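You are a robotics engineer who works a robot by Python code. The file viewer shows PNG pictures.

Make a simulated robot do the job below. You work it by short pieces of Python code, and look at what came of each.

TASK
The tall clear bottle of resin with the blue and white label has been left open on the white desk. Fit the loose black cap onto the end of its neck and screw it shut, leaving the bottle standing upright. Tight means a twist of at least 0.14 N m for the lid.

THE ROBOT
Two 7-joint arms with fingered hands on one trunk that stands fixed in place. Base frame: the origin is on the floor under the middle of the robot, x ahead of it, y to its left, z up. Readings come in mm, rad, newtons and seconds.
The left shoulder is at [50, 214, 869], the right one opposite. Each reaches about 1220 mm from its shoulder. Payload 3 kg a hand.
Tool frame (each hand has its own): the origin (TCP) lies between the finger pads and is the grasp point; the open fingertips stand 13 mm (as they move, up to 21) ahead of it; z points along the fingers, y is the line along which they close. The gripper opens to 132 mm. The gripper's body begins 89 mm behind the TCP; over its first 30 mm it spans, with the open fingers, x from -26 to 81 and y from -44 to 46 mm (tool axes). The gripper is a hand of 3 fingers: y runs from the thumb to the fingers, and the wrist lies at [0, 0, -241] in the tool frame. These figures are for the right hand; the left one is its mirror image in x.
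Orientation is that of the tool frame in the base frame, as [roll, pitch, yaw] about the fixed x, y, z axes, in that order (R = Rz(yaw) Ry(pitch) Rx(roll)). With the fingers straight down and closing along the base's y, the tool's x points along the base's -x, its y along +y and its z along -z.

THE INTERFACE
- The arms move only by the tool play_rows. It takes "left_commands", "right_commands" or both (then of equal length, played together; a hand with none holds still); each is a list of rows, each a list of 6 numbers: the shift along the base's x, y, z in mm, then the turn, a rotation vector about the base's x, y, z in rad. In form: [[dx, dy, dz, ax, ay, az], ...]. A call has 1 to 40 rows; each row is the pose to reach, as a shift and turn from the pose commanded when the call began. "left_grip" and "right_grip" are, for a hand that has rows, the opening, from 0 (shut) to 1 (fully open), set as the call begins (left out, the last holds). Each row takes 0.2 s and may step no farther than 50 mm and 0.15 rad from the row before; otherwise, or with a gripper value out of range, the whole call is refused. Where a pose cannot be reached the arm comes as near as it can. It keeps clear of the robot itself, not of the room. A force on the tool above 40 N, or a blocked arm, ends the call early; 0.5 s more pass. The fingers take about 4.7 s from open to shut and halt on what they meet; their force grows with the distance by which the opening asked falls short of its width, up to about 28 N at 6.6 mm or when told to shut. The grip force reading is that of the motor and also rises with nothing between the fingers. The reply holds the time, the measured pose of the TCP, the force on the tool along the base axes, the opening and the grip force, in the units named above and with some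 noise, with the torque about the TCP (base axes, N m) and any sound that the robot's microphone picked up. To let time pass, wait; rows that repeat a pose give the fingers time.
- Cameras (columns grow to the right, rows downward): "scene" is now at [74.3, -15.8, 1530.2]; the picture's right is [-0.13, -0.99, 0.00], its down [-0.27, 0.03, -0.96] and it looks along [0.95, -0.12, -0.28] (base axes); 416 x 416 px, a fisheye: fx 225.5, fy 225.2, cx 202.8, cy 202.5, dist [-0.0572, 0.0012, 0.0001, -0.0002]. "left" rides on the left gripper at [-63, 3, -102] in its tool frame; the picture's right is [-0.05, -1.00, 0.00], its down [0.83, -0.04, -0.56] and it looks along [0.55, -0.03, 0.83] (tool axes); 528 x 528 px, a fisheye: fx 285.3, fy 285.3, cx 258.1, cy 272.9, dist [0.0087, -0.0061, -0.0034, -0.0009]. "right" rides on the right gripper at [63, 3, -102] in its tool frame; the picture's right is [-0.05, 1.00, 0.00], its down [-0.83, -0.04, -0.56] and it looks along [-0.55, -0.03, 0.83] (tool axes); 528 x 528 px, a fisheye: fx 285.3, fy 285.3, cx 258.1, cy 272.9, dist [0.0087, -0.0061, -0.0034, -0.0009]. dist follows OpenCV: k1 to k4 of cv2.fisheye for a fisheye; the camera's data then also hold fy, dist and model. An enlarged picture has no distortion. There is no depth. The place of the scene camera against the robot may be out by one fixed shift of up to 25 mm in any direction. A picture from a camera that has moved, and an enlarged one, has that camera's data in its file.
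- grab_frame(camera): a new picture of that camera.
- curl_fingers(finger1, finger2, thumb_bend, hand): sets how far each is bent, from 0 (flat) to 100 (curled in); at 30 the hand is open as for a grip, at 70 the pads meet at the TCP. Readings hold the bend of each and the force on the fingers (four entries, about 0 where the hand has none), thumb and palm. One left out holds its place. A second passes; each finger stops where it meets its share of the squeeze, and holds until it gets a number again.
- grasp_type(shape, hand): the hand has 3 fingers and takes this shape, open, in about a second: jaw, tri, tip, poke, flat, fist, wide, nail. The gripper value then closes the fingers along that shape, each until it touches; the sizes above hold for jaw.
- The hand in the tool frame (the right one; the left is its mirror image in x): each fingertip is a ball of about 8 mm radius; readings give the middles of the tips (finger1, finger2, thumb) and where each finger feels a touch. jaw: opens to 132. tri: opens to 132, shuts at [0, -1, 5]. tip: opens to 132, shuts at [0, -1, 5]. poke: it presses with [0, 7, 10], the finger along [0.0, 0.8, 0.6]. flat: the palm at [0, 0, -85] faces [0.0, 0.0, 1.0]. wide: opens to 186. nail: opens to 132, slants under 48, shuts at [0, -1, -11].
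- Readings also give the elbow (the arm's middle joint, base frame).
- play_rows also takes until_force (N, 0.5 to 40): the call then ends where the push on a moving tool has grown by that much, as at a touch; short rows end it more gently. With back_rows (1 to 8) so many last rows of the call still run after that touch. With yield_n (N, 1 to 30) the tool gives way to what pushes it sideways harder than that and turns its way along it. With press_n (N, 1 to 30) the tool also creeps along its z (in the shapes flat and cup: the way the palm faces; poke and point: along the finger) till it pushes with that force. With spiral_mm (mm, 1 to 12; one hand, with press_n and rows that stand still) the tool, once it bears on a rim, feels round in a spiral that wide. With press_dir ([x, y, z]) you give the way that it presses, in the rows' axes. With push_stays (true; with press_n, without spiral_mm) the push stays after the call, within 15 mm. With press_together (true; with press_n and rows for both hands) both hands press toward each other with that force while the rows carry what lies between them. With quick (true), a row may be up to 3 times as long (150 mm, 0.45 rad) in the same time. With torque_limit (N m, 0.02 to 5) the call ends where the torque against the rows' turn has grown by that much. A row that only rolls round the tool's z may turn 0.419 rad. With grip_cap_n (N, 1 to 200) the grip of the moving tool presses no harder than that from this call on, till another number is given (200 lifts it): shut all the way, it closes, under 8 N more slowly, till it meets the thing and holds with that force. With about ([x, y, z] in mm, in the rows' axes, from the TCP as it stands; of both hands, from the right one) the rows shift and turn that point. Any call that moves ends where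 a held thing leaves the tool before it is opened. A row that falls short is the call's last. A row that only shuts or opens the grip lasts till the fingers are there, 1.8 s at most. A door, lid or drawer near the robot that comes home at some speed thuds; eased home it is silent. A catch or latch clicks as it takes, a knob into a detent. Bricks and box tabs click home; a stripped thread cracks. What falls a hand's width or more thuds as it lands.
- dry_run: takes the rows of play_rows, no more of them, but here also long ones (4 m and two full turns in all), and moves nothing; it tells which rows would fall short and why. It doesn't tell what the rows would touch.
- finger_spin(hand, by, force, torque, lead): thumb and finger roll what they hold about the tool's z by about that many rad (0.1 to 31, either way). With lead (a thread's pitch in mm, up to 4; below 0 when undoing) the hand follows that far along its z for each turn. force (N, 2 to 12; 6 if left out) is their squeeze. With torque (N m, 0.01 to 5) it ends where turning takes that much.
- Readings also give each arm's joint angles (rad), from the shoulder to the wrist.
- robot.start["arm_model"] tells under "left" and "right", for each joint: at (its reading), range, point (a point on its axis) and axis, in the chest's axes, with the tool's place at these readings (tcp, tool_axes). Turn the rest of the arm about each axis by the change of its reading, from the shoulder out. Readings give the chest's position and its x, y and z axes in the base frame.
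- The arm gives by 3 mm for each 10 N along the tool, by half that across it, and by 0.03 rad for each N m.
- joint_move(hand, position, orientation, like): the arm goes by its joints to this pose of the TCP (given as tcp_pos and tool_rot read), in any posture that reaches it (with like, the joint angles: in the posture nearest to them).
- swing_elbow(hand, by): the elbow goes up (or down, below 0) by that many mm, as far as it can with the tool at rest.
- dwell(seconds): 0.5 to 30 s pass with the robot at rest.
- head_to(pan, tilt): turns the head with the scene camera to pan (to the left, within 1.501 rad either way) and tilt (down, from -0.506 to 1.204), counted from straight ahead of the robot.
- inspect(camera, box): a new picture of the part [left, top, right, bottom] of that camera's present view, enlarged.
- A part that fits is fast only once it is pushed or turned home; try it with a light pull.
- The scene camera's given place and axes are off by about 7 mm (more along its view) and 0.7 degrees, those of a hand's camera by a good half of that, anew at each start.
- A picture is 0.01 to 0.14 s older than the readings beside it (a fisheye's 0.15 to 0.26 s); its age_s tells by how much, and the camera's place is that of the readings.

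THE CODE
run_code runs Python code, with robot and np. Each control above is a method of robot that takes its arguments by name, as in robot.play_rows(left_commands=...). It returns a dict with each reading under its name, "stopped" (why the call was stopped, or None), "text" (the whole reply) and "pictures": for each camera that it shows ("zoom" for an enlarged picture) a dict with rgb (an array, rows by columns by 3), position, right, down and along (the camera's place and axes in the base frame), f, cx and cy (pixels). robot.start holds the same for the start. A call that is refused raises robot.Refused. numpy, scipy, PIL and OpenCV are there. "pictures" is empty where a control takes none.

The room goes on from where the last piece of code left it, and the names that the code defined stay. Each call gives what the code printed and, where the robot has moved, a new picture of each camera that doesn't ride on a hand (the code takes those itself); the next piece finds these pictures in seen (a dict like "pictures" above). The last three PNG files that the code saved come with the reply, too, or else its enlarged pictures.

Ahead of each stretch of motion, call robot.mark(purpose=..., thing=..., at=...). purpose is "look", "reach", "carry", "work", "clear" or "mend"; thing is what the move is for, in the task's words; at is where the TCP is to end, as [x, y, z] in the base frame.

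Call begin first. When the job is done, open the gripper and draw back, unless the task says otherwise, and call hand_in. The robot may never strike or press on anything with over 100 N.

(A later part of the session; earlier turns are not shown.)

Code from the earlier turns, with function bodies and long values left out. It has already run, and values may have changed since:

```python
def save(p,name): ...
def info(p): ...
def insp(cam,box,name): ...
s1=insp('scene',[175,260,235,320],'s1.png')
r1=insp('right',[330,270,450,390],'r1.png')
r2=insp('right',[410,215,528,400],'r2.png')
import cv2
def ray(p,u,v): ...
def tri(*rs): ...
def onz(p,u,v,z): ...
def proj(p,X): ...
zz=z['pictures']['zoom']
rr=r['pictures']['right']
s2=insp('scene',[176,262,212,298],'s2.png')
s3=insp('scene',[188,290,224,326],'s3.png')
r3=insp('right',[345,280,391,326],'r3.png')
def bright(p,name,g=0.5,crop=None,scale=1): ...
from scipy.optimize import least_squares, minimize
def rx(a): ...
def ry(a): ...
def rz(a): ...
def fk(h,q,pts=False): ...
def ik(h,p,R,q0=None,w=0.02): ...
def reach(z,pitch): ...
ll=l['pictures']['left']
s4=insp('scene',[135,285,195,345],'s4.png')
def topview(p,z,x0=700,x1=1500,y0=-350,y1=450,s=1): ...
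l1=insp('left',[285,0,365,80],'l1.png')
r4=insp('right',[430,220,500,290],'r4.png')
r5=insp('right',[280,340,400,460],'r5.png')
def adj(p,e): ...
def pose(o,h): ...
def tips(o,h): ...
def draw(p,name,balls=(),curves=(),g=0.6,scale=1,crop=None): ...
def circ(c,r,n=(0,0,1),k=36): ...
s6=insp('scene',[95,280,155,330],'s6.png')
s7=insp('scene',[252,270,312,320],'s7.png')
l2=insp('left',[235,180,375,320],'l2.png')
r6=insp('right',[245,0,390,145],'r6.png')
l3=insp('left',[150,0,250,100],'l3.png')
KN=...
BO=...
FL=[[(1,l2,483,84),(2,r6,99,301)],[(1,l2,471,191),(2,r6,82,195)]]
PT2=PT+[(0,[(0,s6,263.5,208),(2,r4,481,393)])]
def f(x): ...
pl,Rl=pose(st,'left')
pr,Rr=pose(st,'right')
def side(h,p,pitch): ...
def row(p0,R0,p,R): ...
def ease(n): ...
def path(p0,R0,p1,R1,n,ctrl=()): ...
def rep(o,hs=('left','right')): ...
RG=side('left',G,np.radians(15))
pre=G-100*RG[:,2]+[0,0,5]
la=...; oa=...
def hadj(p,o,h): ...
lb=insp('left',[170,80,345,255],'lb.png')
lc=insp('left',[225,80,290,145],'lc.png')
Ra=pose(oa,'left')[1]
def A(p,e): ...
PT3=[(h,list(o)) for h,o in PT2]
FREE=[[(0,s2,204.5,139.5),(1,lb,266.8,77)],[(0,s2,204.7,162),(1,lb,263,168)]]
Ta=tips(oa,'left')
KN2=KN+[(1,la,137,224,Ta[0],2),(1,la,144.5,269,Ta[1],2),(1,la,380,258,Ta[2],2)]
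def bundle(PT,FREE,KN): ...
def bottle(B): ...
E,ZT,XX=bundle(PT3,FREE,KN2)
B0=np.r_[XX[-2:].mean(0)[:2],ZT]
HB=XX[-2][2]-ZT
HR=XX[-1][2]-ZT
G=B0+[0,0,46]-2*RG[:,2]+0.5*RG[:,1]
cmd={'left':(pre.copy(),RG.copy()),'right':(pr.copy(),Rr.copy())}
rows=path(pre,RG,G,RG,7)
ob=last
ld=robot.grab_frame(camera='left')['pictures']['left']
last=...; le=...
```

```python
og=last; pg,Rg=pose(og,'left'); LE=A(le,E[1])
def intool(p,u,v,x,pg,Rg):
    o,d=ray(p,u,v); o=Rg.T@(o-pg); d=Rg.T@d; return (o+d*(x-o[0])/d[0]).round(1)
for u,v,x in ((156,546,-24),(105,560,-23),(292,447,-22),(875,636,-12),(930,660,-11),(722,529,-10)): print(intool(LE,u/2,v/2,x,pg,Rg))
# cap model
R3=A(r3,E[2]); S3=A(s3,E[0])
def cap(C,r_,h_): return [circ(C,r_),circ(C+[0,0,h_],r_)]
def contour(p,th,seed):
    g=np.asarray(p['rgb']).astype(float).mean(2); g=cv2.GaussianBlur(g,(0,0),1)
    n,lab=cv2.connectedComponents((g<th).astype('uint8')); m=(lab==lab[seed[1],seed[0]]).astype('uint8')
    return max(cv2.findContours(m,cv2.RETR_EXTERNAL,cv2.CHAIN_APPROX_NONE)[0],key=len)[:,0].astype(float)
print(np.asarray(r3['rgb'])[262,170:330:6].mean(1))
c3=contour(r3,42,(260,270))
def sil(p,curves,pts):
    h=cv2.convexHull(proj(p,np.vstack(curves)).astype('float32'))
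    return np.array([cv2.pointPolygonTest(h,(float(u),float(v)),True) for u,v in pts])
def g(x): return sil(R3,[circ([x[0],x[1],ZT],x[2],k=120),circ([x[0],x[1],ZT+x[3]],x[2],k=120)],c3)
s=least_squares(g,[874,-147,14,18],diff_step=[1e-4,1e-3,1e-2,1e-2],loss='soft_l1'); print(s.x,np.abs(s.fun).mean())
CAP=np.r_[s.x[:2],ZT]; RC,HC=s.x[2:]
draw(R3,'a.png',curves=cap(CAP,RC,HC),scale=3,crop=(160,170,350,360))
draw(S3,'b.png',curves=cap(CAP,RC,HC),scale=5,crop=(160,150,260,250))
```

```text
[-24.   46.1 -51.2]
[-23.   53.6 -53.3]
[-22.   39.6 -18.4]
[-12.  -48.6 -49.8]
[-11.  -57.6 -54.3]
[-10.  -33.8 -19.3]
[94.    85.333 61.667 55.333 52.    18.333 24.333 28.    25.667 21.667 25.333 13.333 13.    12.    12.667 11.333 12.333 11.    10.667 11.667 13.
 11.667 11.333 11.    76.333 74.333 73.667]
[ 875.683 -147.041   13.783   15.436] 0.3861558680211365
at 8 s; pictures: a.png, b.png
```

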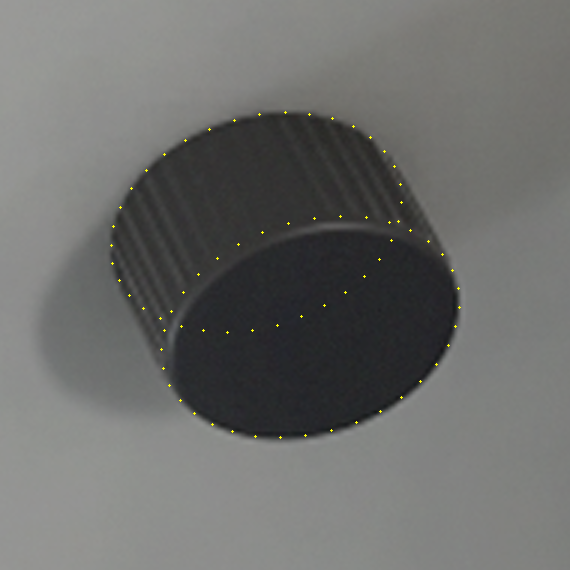

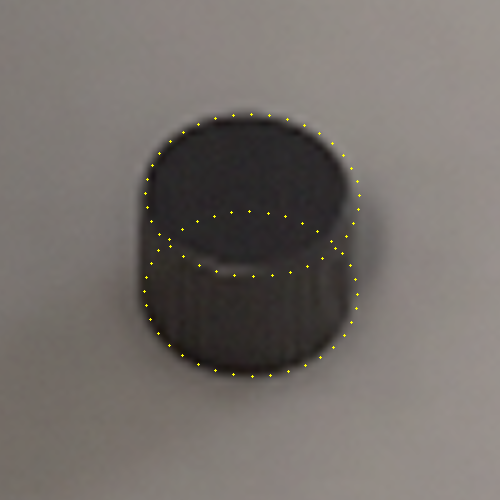

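```python
GN=np.array([782,-38,G[2]])
TILT=np.radians(4.5)
def Rcap(p,tilt,roll): return side('right',p,np.pi/2-tilt)@rz(roll)
RC0=Rcap(CAP,TILT,-1.2)
PC=CAP+[0,0,10]-RC0@[0,1.3,5]
PH=PC-70*RC0[:,2]
for p_ in (PC,PH): print(p_,ik('right',p_,RC0,[-.08,.4,0,.2,0,.4,-2.7]))
print(ik('left',GN,RG,last['left_joint angles']))
GU=GN+[0,0,5]
Lrows=path(G,RG,GU,RG,20,[G+[-8,3,45],GU+[10,-3,45]])
Rrows=path(pr,Rr,PH,RC0,20,[PH+[-70,-50,130]])
d=robot.dry_run(left_commands=Lrows,right_commands=Rrows); print(d['text'])
d2=robot.dry_run(left_commands=Lrows+[Lrows[-1]]*2,right_commands=Rrows+[row(pr,Rr,(PH+PC)/2,RC0),row(pr,Rr,PC,RC0)]); print(d2['text'])
if d['text'].startswith('every row') and d2['text'].startswith('every row'):
    robot.mark(purpose='carry',thing='tall clear bottle of resin',at=[float(v) for v in GN])
    last=robot.play_rows(left_commands=Lrows,right_commands=Rrows,right_grip=0.36); rep(last)
    cmd={'left':(GU.copy(),RG),'right':(PH.copy(),RC0)}
    if last['stopped'] is None:
        last=robot.play_rows(left_commands=[[0,0,-k,0,0,0] for k in (2,3.5,4.5,5.2,5.6)],until_force=3); rep(last)
    lf=robot.grab_frame(camera='left')['pictures']['left']; lf['R']=pose(last,'left')[1]; save(lf,'lf.png')
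    ra=robot.grab_frame(camera='right')['pictures']['right']; ra['R']=pose(last,'right')[1]; oh=last
    draw(A(ra,E[2]),'ra.png',[(t,8) for t in tips(last,'right')],curves=cap(CAP,RC,HC),scale=2,g=0.8)
```

```text
[ 876.534 -147.444  778.311] (array([-0.078,  0.52 , -0.001, -0.043,  0.   ,  0.558, -2.771]), np.float64(2.1264162395516758e-05), np.float64(7.191971728126263e-08))
[ 871.06  -147.888  848.095] (array([-0.08 ,  0.521,  0.   , -0.101,  0.   ,  0.634, -2.772]), np.float64(0.18525588951855587), np.float64(0.0006036573064869779))
(array([-0.336,  0.319, -0.028,  0.532,  0.066, -0.417,  1.601]), np.float64(4.549153361669734e-06), np.float64(8.540410573487995e-09))
every row is in reach
left fingertips at the last pose, as now bent (base frame): [[797.0, -14.0, 824.0], [791.0, -11.0, 801.0], [777.0, -65.0, 813.0]]
right fingertips at the last pose, as now bent (base frame): [[797.0, -138.0, 837.0], [804.0, -115.0, 838.0], [943.0, -169.0, 849.0]]
every row is in reach
left fingertips at the last pose, as now bent (base frame): [[797.0, -14.0, 824.0], [791.0, -11.0, 801.0], [777.0, -65.0, 813.0]]
right fingertips at the last pose, as now bent (base frame): [[803.0, -137.0, 767.0], [810.0, -114.0, 768.0], [948.0, -168.0, 780.0]]
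t 13.5 stopped None
left [781.7, -37.2, 813.6] [3.139, 1.307, 2.833] F [-0.2, 0.0, -1.4] T [0.02, -0.02, 0.0] w 39.5 17.6 [7.7, 8.5, 0.1, 0.1, 15.9, 0.0] [[-11.9, 25.9, 4.8], [12.1, 27.7, 5.8], [0.5, -28.6, 4.3]] [-0.323, 0.314, -0.066, 0.534, 0.106, -0.414, 1.642]
right [869.9, -147.9, 846.1] [-3.071, 0.026, -1.862] F [-0.3, -0.2, 0.7] T [0.0, 0.03, 0.01] w 46.5 0.0 [0.0, 0.1, 0.0, 0.0, 0.0, 0.1] [[11.8, 30.7, 4.7], [-11.7, 31.1, 5.2], [0.2, -33.1, 3.6]] [-0.066, 0.503, -0.01, -0.066, 0.0, 0.609, -2.763]
left_touch [[-10.2, 20.9, 4.0], [12.2, 22.6, 3.8], [0.2, -23.6, 2.5]]
left joints allow a turn about the tool's z of [5.061, -2.094]
right joints allow a turn about the tool's z of [5.76, -0.175]
t 15.3 stopped stopped in row 5 (left hand): the force on the tool changed by as much as was asked; the commanded pose now lies on the row's line, as far along as the tool got
left [782.0, -36.7, 808.6] [3.134, 1.307, 2.832] F [-0.2, -0.2, 0.9] T [0.0, 0.0, -0.06] w 39.4 18.5 [7.7, 8.4, 0.0, 0.0, 15.6, 0.1] [[-11.9, 25.9, 4.8], [12.1, 27.7, 5.8], [0.5, -28.6, 4.3]] [-0.325, 0.318, -0.065, 0.534, 0.106, -0.415, 1.641]
right [869.2, -147.7, 846.0] [-3.069, 0.027, -1.862] F [-0.5, 0.2, 0.0] T [-0.01, 0.0, 0.01] w 46.5 0.1 [0.0, 0.0, 0.0, 0.0, 0.0, 0.0] [[11.8, 30.7, 4.7], [-11.7, 31.1, 5.2], [0.2, -33.1, 3.6]] [-0.068, 0.503, -0.01, -0.068, 0.0, 0.609, -2.763]
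left_touch [[-10.8, 20.9, 4.0], [12.2, 22.9, 3.7], [0.3, -23.0, 0.0]]
left joints allow a turn about the tool's z of [5.061, -2.094]
stopped in row 5 (left hand) the force on the tool changed by as much as was asked; the commanded pose now lies on the row's line, as far along as the tool got
at 15 s; pictures: scene, lf.png, ra.png
```

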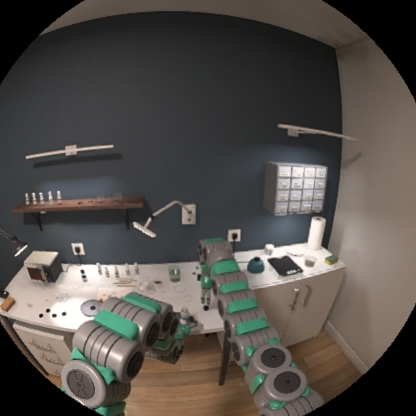

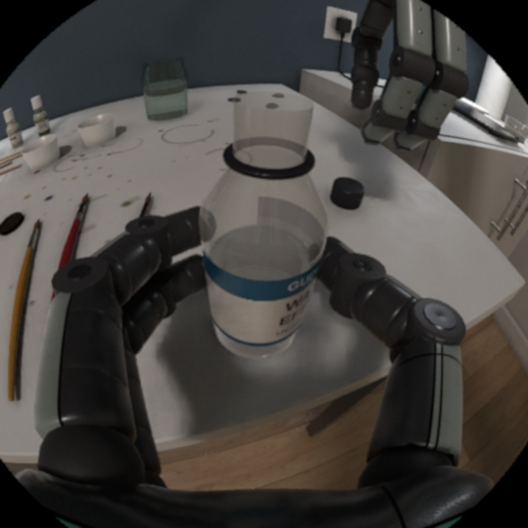

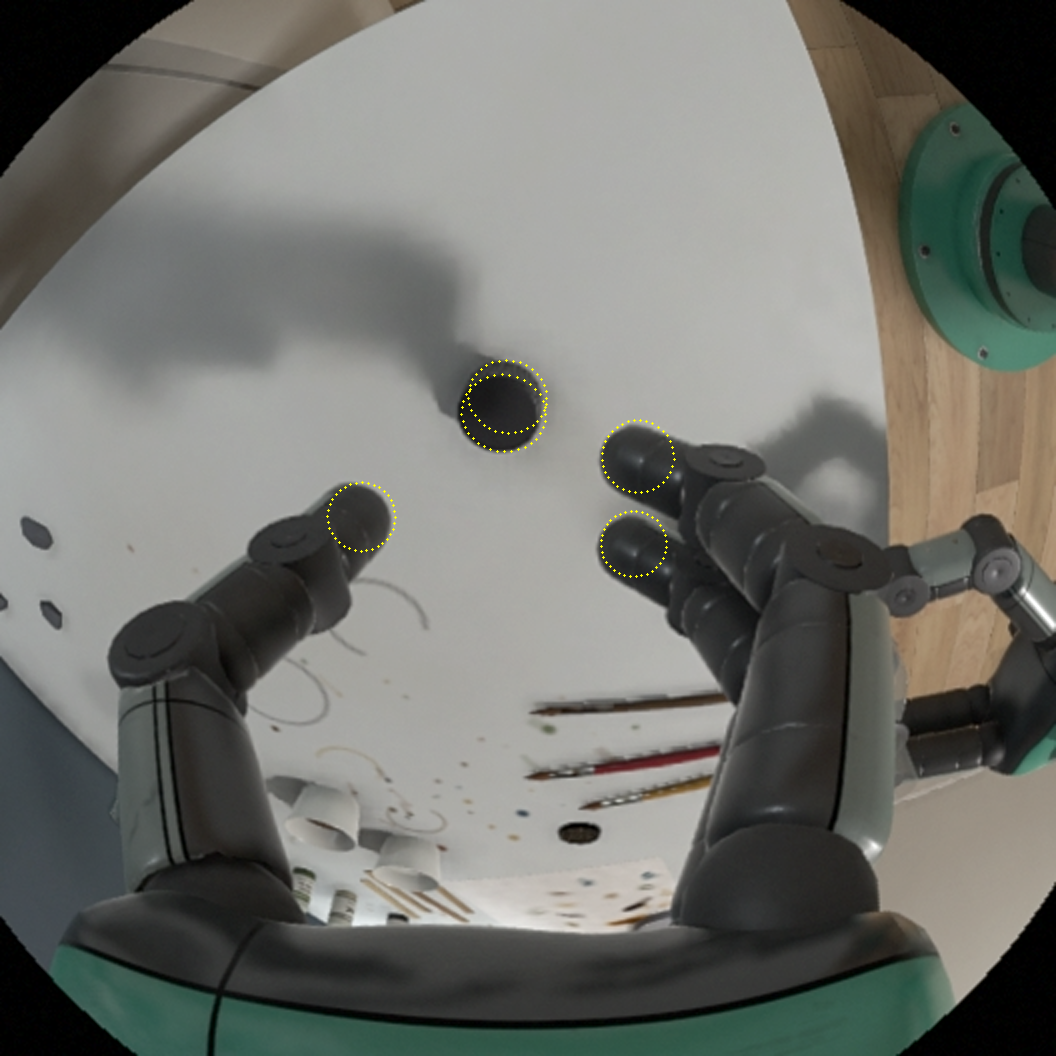

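```python
def zi(cam,box,name=None,o=None):
    z=robot.inspect(camera=cam,box=box); p=z['pictures']['zoom']
    p['R']=np.eye(3) if cam=='scene' else pose(last,cam)[1]
    if name: save(p,name)
    return p
rb=zi('right',[215,165,290,240]); lg=zi('left',[320,165,375,220]); lh=zi('left',[335,40,455,160])
cb=contour(rb,75,(264,290)); cg=contour(lg,36,(264,264))
print(np.asarray(rb['rgb'])[290,80:450:12].mean(1),np.asarray(lg['rgb'])[290,80:450:12].mean(1))
draw(A(rb,E[2]),'a.png',curves=cap(CAP,RC,HC),scale=1.5)
draw(A(lg,E[1]),'b.png',curves=cap(CAP,RC,HC),scale=1.5)
draw(A(lh,E[1]),'c.png',[(t,8) for t in tips(last,'right')],scale=1.5)
```

```text
[ 62.667  58.     58.     13.     12.     13.333  12.667  11.     12.667  14.     13.333  13.667  15.     17.     16.333  18.667  21.333  21.667
  22.     22.333  22.333  24.     24.333  25.     30.     27.667  99.667 108.333 111.    115.    120.   ] [123.    120.    118.667 112.     30.667  28.667  27.667  31.667  29.     27.667  27.667  28.333  30.667  27.667  27.333  29.333  27.333  28.
  25.     25.333  27.     27.667  32.333  31.667  45.667  79.     97.     95.333  94.667  92.333  91.667]
at 15 s; pictures: a.png, b.png, c.png
```

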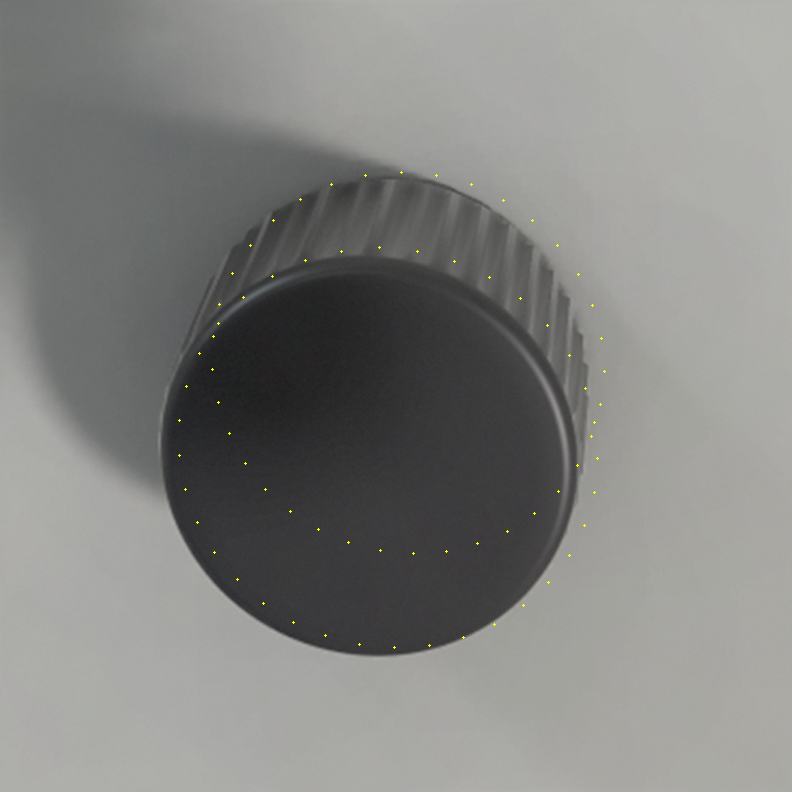

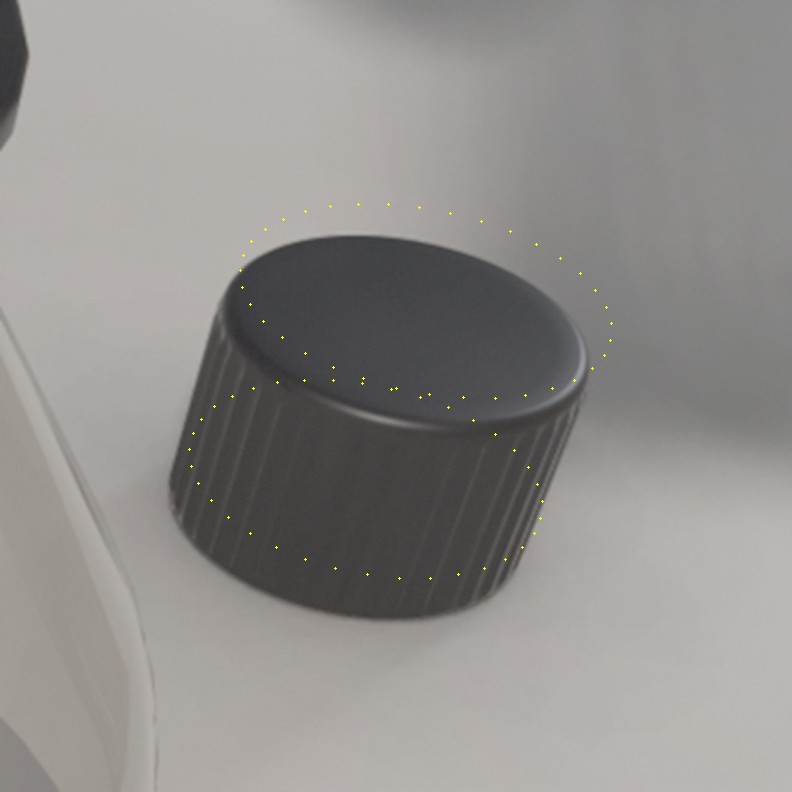

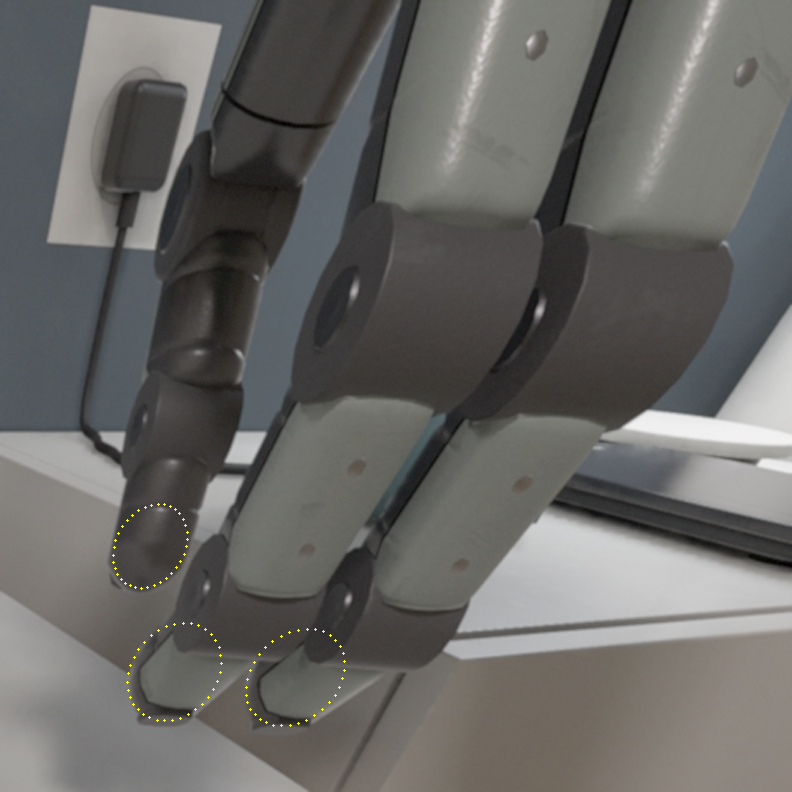

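```python
Th=tips(oh,'right'); Tb=tips(ob,'left')
PT4=[p for p in PT3 if p[0]!=24]
PT4[3]=(2,PT4[3][1]+[(2,ra,18,266)])
PT4[7]=(0,PT4[7][1]+[(2,ra,65,274)])
PT4[8]=(0,PT4[8][1]+[(1,ld,271.5,365)])
PT4.append((0,[(1,la,226,280.5),(1,ld,218.5,412)]))
PT4.append((0,[(2,rb,394/1.5,368/1.5),(1,lg,346/1.5,516/1.5),(2,r3,245.5,244)]))
FREE2=[FREE[0]+[(1,ld,274.7,101.5)],FREE[1]+[(1,ld,270.5,158)],[(0,s3,209,188),(2,r3,264.5,279),(2,rb,368/1.5,455/1.5),(1,lg,405/1.5,334/1.5)]]
KN3=KN2+[(2,ra,318,230,Th[0],2),(2,ra,315.5,273.5,Th[1],2),(2,ra,179.5,259,Th[2],2),(1,ld,165,224.5,Tb[0],2),(1,ld,171,271,Tb[1],2),(1,ld,357,257.5,Tb[2],2),(1,lh,148/1.5,547/1.5,Th[2],4)]
BO+=[(2,ra,463,125.5,0),(2,ra,477.5,64.5,-60),(2,ra,492,177,60)]
E,ZT,XX=bundle(PT4,FREE2,KN3)
CAP=np.r_[XX[-1][:2],ZT]; HC=XX[-1][2]-ZT; print(CAP,HC)
draw(A(rb,E[2]),'a.png',curves=cap(CAP,RC,HC),scale=1.5)
draw(A(lg,E[1]),'b.png',curves=cap(CAP,RC,HC),scale=1.5)
```

```text
[[-12.274   5.747  10.59   -0.006  -0.001  -0.013]
 [  1.263   0.358   2.485  -0.002   0.006  -0.001]
 [  3.043   6.52   -5.529   0.      0.     -0.   ]] [760.896 245.046  57.176]
[[ 757.   108.4  764.8]
 [ 778.1   83.9  764.9]
 [ 756.3   49.5  762.6]
 [1156.6 -176.   762.9]
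 [1229.7 -213.1  763.4]
 [1268.9 -151.4  763.1]
 [1357.8 -267.9  760.9]
 [1087.8 -141.8  760.9]
 [1030.  -102.2  760.9]
 [ 886.3  231.8  760.9]
 [1012.9  -71.1  760.9]
 [ 876.1 -146.7  760.8]
 [1058.9 -102.8  874.2]
 [1047.7  -99.1  860.3]
 [ 876.6 -146.7  776.3]]
[ 0.9 -1.3  0.2  0.2 -0.3 -0.4 -1.1  1.  -1.3 -0.1  0.1 -0.2 -0.7 -0.9 -1.3 -0.9  0.1  0.7 -0.3  0.7 -0.8 -0.   0.6  0.3 -0.1  1.3  1.5 -0.2  0.5
  0.6 -0.5  0.3  1.2 -0.   0.9  0.2  0.9 -0.1  0.4  1.1 -0.   0.6  0.1 -0.  -1.3  0.5  1.4  0.3  1.4 -0.   0.3 -0.5 -0.3  0.9  1.3 -0.2  0.3  0.5
 -0.1 -0.5 -0.2 -0.3  1.2 -0.2 -0.5  0.  -0.1  0.9 -0.   0.5 -0.  -0.  -0.1 -0.   0.  -0.7  0.7  0.2 -0.1 -1.5 -1.  -0.6  0.5 -0.5 -1.   3.5  1.3
 -5.4 -1.4  1.2 -2.   1.3  2.4 -1.9  0.7  0.5 -1.4 -0.1  0.4  0.2 -0.5 -0.4  1.4  0.3  0.5 -0.1  0.1 -0.5  0.1  0.2  0.3  0.3 -0.4 -0.7  0.4 -0.5
  0.7  0.2 -0.1  0.1 -0.4  0.3 -1.1 -0.1 -0.4  0.8 -0.2  0.8 -0.5  1.4 -2.3  1.7 -0.3 -0.8 -0.1 -0.7 -0.4 -0.1  0.2 -0.   0.2  0.2 -0.8  1.1  0.6
  0.9  1.8 -0.8  0.5 -2.7  1.2  1.1 -1.6 -2.  -1.4  0.7 -0.4 -0.8  0.9  0.9 -0.8 -2.5  0.8 -0.6  1.6 -0.5  0.5 -0.2  0.2 -0.8  0.1 -1.   0.1 -0.8
  0.  -0.7 -0.9  0.4  0.8 -0.5 -0.1 -1.1  0.3  0.1  0.6 -0.3  0.8 -0.2  0.8  1.6 -1.4  0.   0.  -0.1]
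[ 876.559 -146.699  760.896] 15.453712016122381
at 15 s; pictures: a.png, b.png
```

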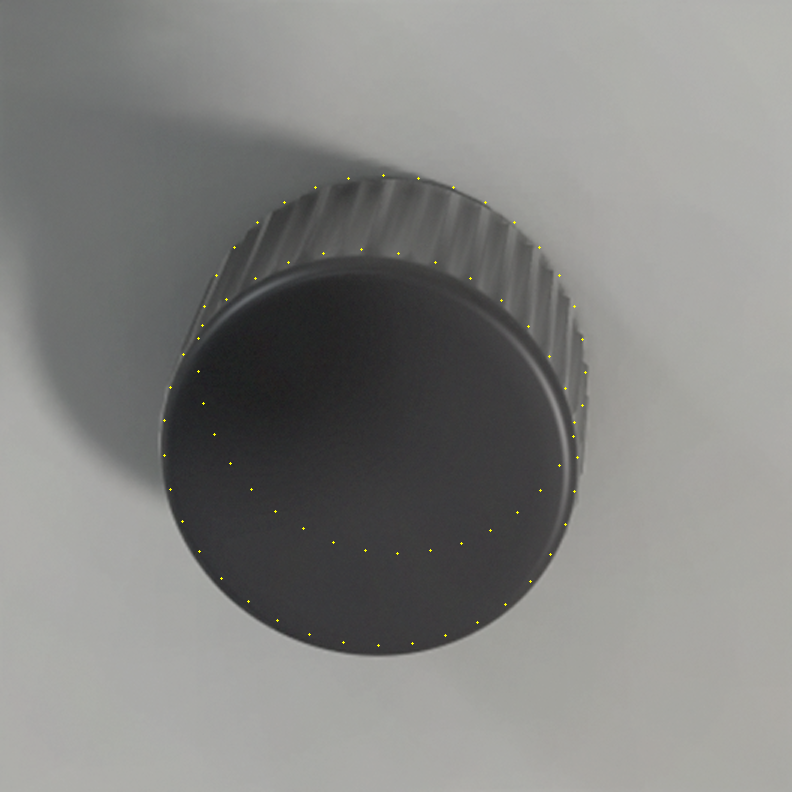

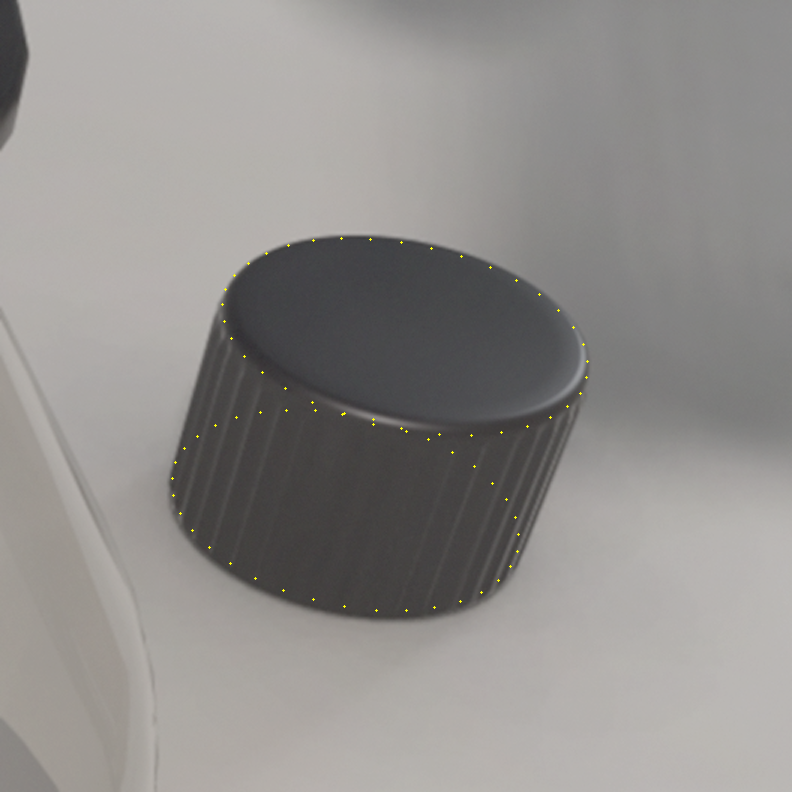

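```python
RC1=Rcap(CAP,np.radians(4.2),-1.2)
PC=CAP+[0,0,11]-RC1@[0,1.0,5]
PC1=PC+[0,0,1.5]
rows=path(PH,RC0,PC1,RC1,7); print(PC,robot.dry_run(right_commands=rows)['text'])
robot.mark(purpose='reach',thing='loose black cap',at=[float(v) for v in PC])
last=robot.play_rows(right_commands=rows,right_grip=0.30); rep(last,['right']); cmd['right']=(PC1.copy(),RC1)
print(tips(last,'right')-CAP)
rc=zi('right',[175,165,335,325]); li=zi('left',[305,135,405,235])
draw(A(rc,E[2]),'a.png',[(t,8) for t in tips(last,'right')],curves=cap(CAP,RC,HC),scale=1.5)
draw(A(li,E[1]),'b.png',[(t,8) for t in tips(last,'right')],curves=cap(CAP,RC,HC),scale=1.5)
oc=last
```

```text
[ 877.15  -147.015  776.95 ] every row is in reach
right fingertips at the last pose, as now bent (base frame): [[844.0, -149.0, 771.0], [851.0, -126.0, 771.0], [909.0, -156.0, 776.0]]
t 17.7 stopped None
right [877.0, -146.9, 777.8] [-3.073, 0.024, -1.863] F [-0.2, -0.6, -0.2] T [0.01, -0.01, 0.01] w 39.4 0.1 [0.0, 0.0, 0.0, 0.1, 0.0, 0.1] [[11.6, 28.2, 5.2], [-11.6, 27.9, 4.7], [-0.6, -28.4, 4.6]] [-0.054, 0.529, -0.019, -0.058, -0.003, 0.571, -2.758]
left_touch [[-11.0, 21.7, 4.1], [12.1, 23.3, 3.3], [0.7, -23.0, 0.5]]
right joints allow a turn about the tool's z of [5.76, -0.175]
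[[-29.45   -3.14    9.508]
 [-22.519  18.981  10.584]
 [ 28.066  -7.818  14.277]]
at 18 s; pictures: scene, a.png, b.png
```

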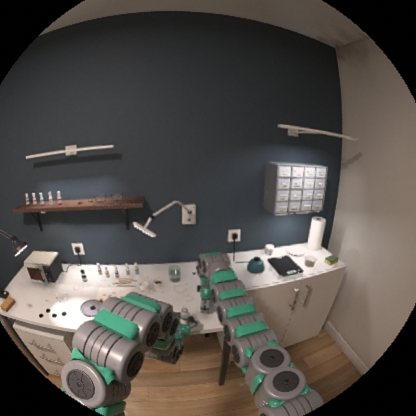

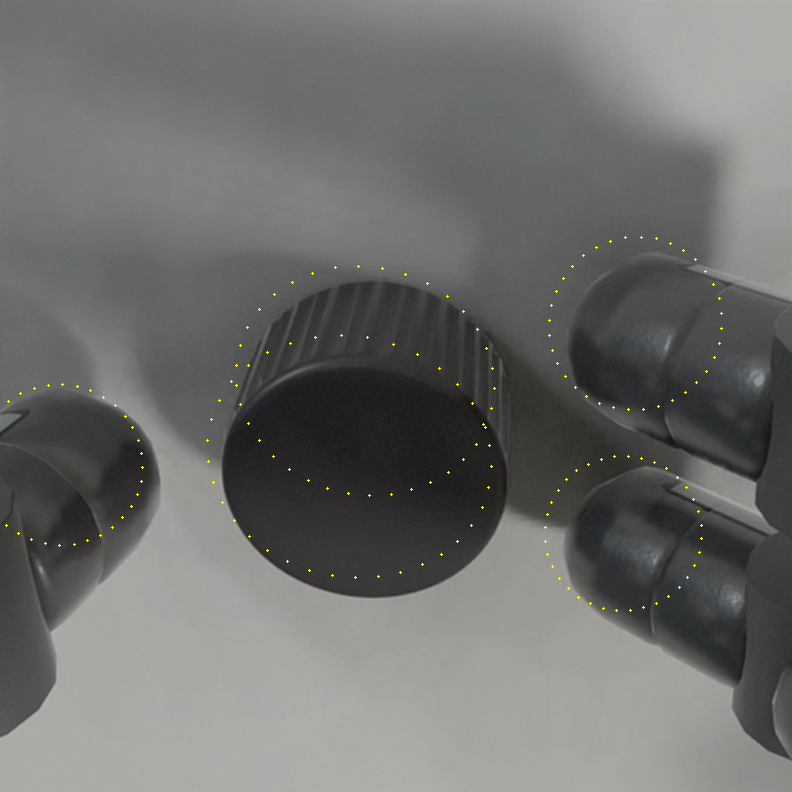

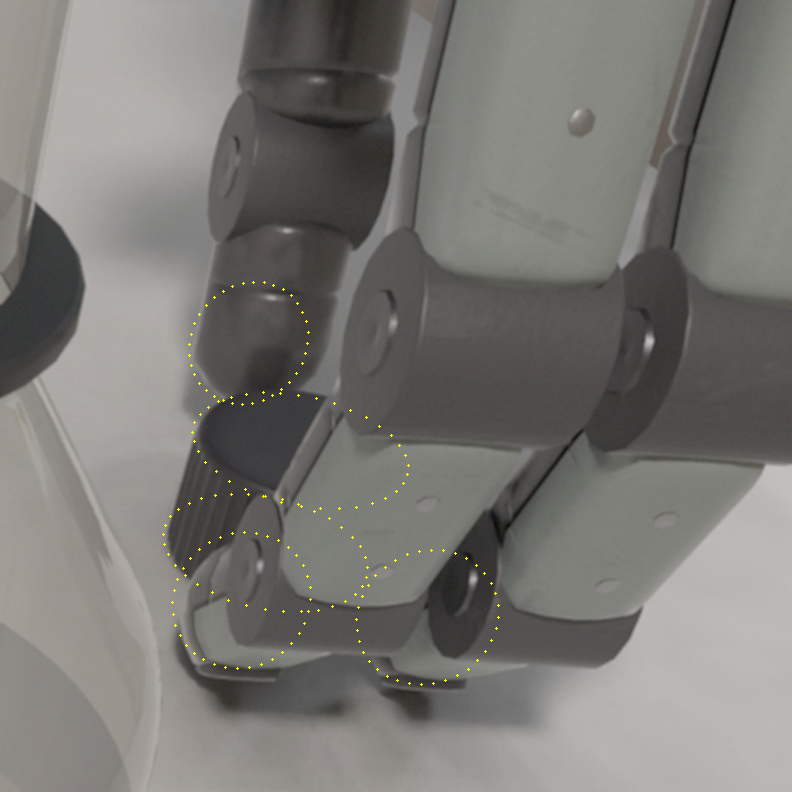

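```python
last=robot.play_rows(right_commands=[[0,0,-0.8,0,0,0]],right_grip=0,grip_cap_n=12); rep(last,['right']); cmd['right']=(PC1+[0,0,-.8],RC1)
print(tips(last,'right')-CAP)
rd=zi('right',[175,165,335,325]); lj=zi('left',[305,135,405,235])
draw(A(rd,E[2]),'a.png',[(t,8) for t in tips(last,'right')],curves=cap(CAP,RC,HC),scale=1.5)
draw(A(lj,E[1]),'b.png',[(t,8) for t in tips(last,'right')],curves=cap(CAP,RC,HC),scale=1.5)
od=last
lk=zi('left',[195,50,350,205]); bright(lk,'c.png',0.8,scale=2)
```

```text
t 19.1 stopped None
right [877.2, -146.9, 777.3] [-3.072, 0.026, -1.862] F [-0.4, -0.2, 0.5] T [-0.01, -0.02, 0.0] w 20.4 12.1 [4.6, 5.5, 0.1, 0.0, 9.6, 0.0] [[11.7, 17.0, 4.7], [-12.1, 17.7, 5.4], [0.5, -18.3, 4.2]] [-0.052, 0.529, -0.019, -0.058, -0.003, 0.571, -2.758]
left_touch [[-10.6, 20.8, 4.9], [11.8, 23.3, 4.8], [-0.5, -22.7, 1.0]]
right_touch [[7.4, 13.2, 4.3], [-9.1, 13.2, 4.4], [-1.1, -12.0, 2.6]]
right joints allow a turn about the tool's z of [5.76, -0.175]
[[-18.605  -6.483  10.232]
 [-12.391  16.513  10.104]
 [ 18.286  -5.932  13.475]]
at 19 s; pictures: scene, a.png, b.png, c.png
```

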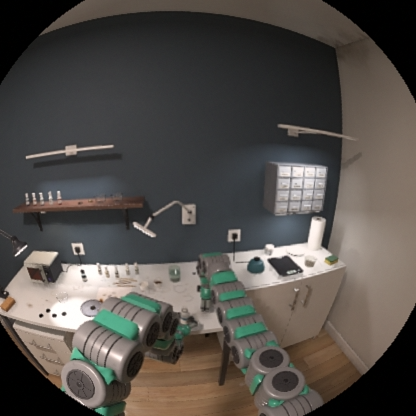

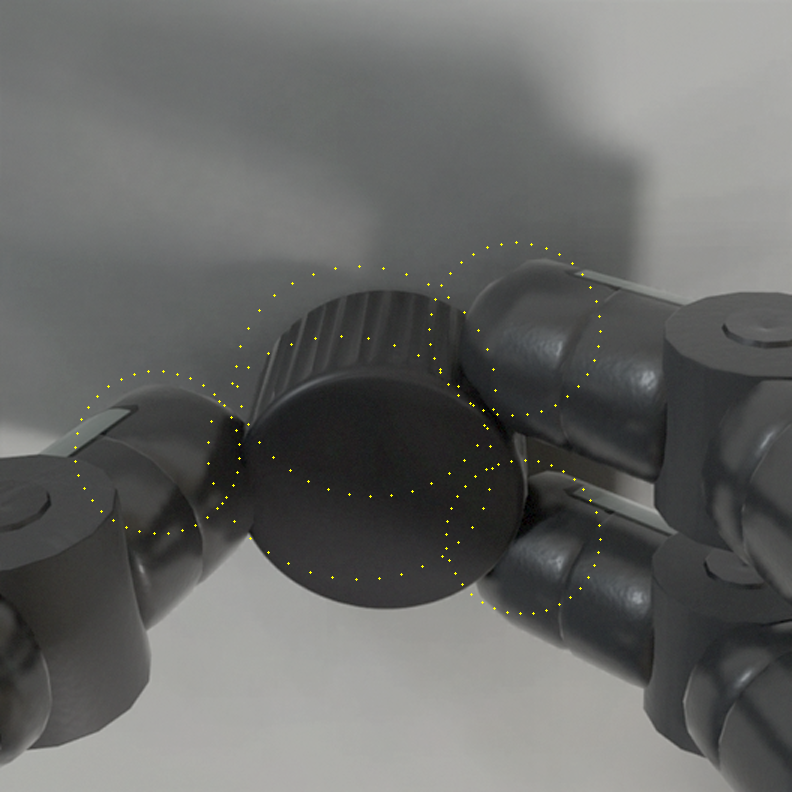

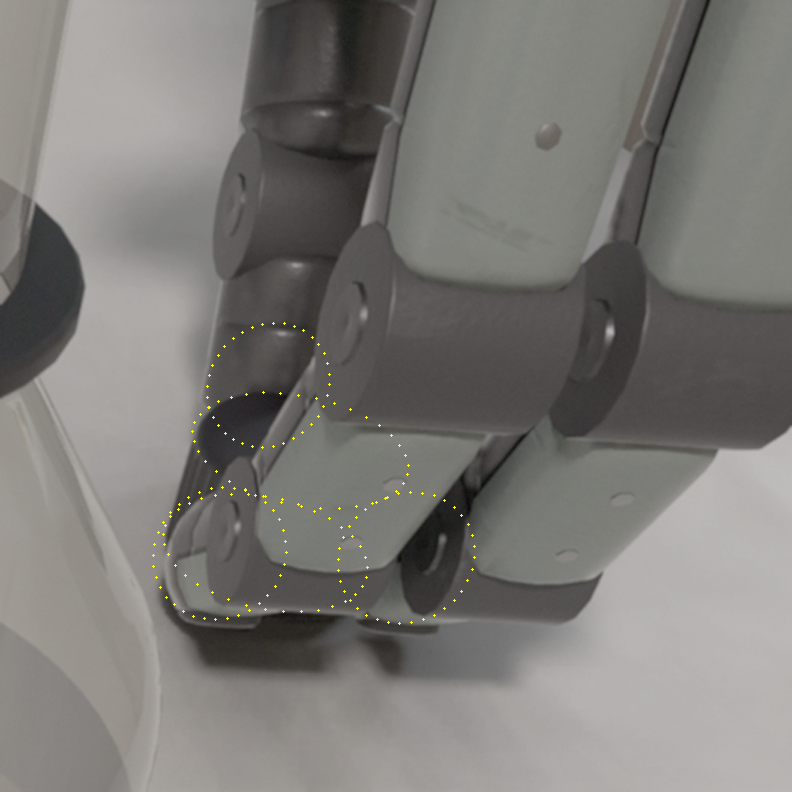

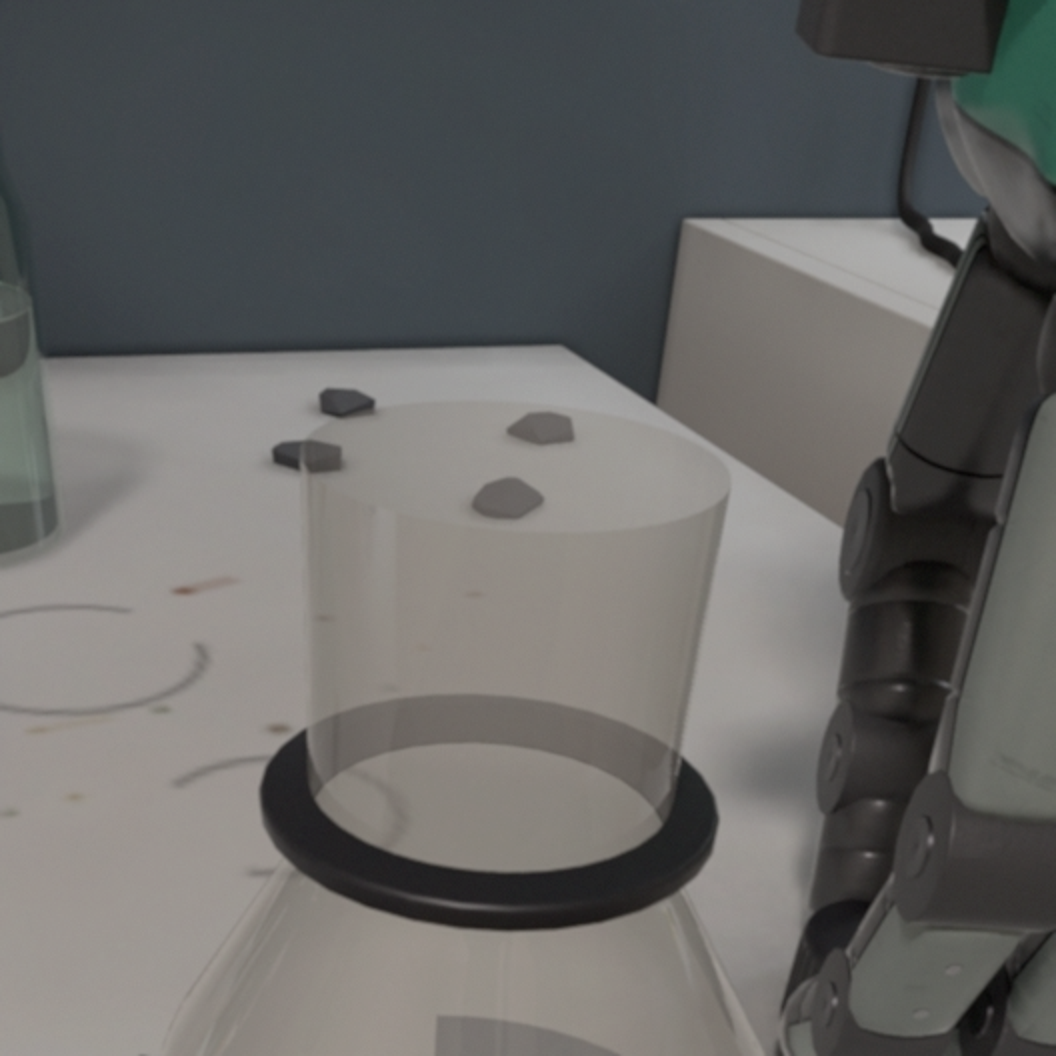

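```python
def fitcirc(p,pts,r_,x0,n=(0,0,1)):
    g=lambda x: sil(p,[circ(x0+x-100,r_,n,k=200)],pts)
    s=least_squares(g,[100.]*3,diff_step=1e-3); return x0+s.x-100,np.abs(s.fun).mean()
LK=A(lk,E[1])
npts=np.array([(301,455),(730,480),(465,401),(570,534),(380,410),(600,411),(690,441),(400,515),(480,531),(680,517),(330,488)])/2
NK,e_=fitcirc(LK,npts,10.9,np.array([782.5,-37.3,873])); print(NK,e_)
NK=np.array([782.7,-37.2,873.0])
pd_,Rd=pose(od,'right'); CT=Rd.T@(CAP+[-0.5,0.5,0]-pd_); print('cap bottom in tool',CT)
p0,R0=cmd['right']
R1=rz(0.2)@RC1
p1=NK+[0,0,10]-R1@CT
rows=path(p0,R0,p1,R1,14,[p0+[-14,0,120],p1+[15,-20,40]])
d=robot.dry_run(right_commands=rows); print(d['text'])
if d['text'].startswith('every row'):
    robot.mark(purpose='carry',thing='loose black cap',at=[float(v) for v in p1-[0,0,18]])
    last=robot.play_rows(right_commands=rows); rep(last); cmd['right']=(p1,R1); oe=last; print(p1)
    pe,Re=pose(last,'right'); Cb=pe+Re@CT; print(Cb)
    re_=zi('right',[165,130,345,310]); lm=zi('left',[185,10,365,190])
    cv=cap(Cb,RC,HC)+[circ(NK,10.9),circ(NK-[0,0,17.5],14)]
    draw(A(re_,E[2]),'a.png',curves=cv,scale=2)
    draw(A(lm,E[1]),'b.png',curves=cv,scale=2)
```

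```text
[779.07  -37.116 874.582] 0.6962864449178672
cap bottom in tool [ 0.083  2.432 16.278]
every row is in reach
right fingertips at the last pose, as now bent (base frame): [[766.0, -47.0, 893.0], [767.0, -23.0, 893.0], [802.0, -39.0, 896.0]]
t 22.3 stopped None
left [781.1, -37.4, 809.4] [3.138, 1.306, 2.83] F [0.4, -0.4, 0.4] T [0.01, 0.02, 0.0] w 39.4 17.3 [7.8, 8.4, 0.1, 0.0, 15.6, 0.0] [[-11.9, 25.9, 4.8], [12.1, 27.7, 5.8], [0.5, -28.6, 4.3]] [-0.325, 0.318, -0.065, 0.534, 0.106, -0.417, 1.641]
right [782.4, -36.6, 898.1] [-3.073, 0.027, -1.666] F [0.2, -0.2, -1.0] T [-0.01, -0.01, 0.02] w 20.4 12.0 [4.9, 6.2, 0.0, 0.1, 10.4, 0.0] [[11.7, 17.0, 4.7], [-12.1, 17.7, 5.4], [0.5, -18.3, 4.2]] [-0.072, 0.351, -0.112, 0.136, 0.11, 0.487, -2.784]
left_touch [[-10.6, 20.7, 4.3], [11.7, 22.8, 4.4], [0.2, -23.1, 1.0]]
right_touch [[7.0, 13.1, 4.3], [-9.3, 13.1, 4.2], [-1.4, -11.8, 3.2]]
right joints allow a turn about the tool's z of [5.934, -0.175]
[783.979 -37.667 899.403]
[781.129 -36.117 881.697]
at 22 s; pictures: scene, a.png, b.png
```

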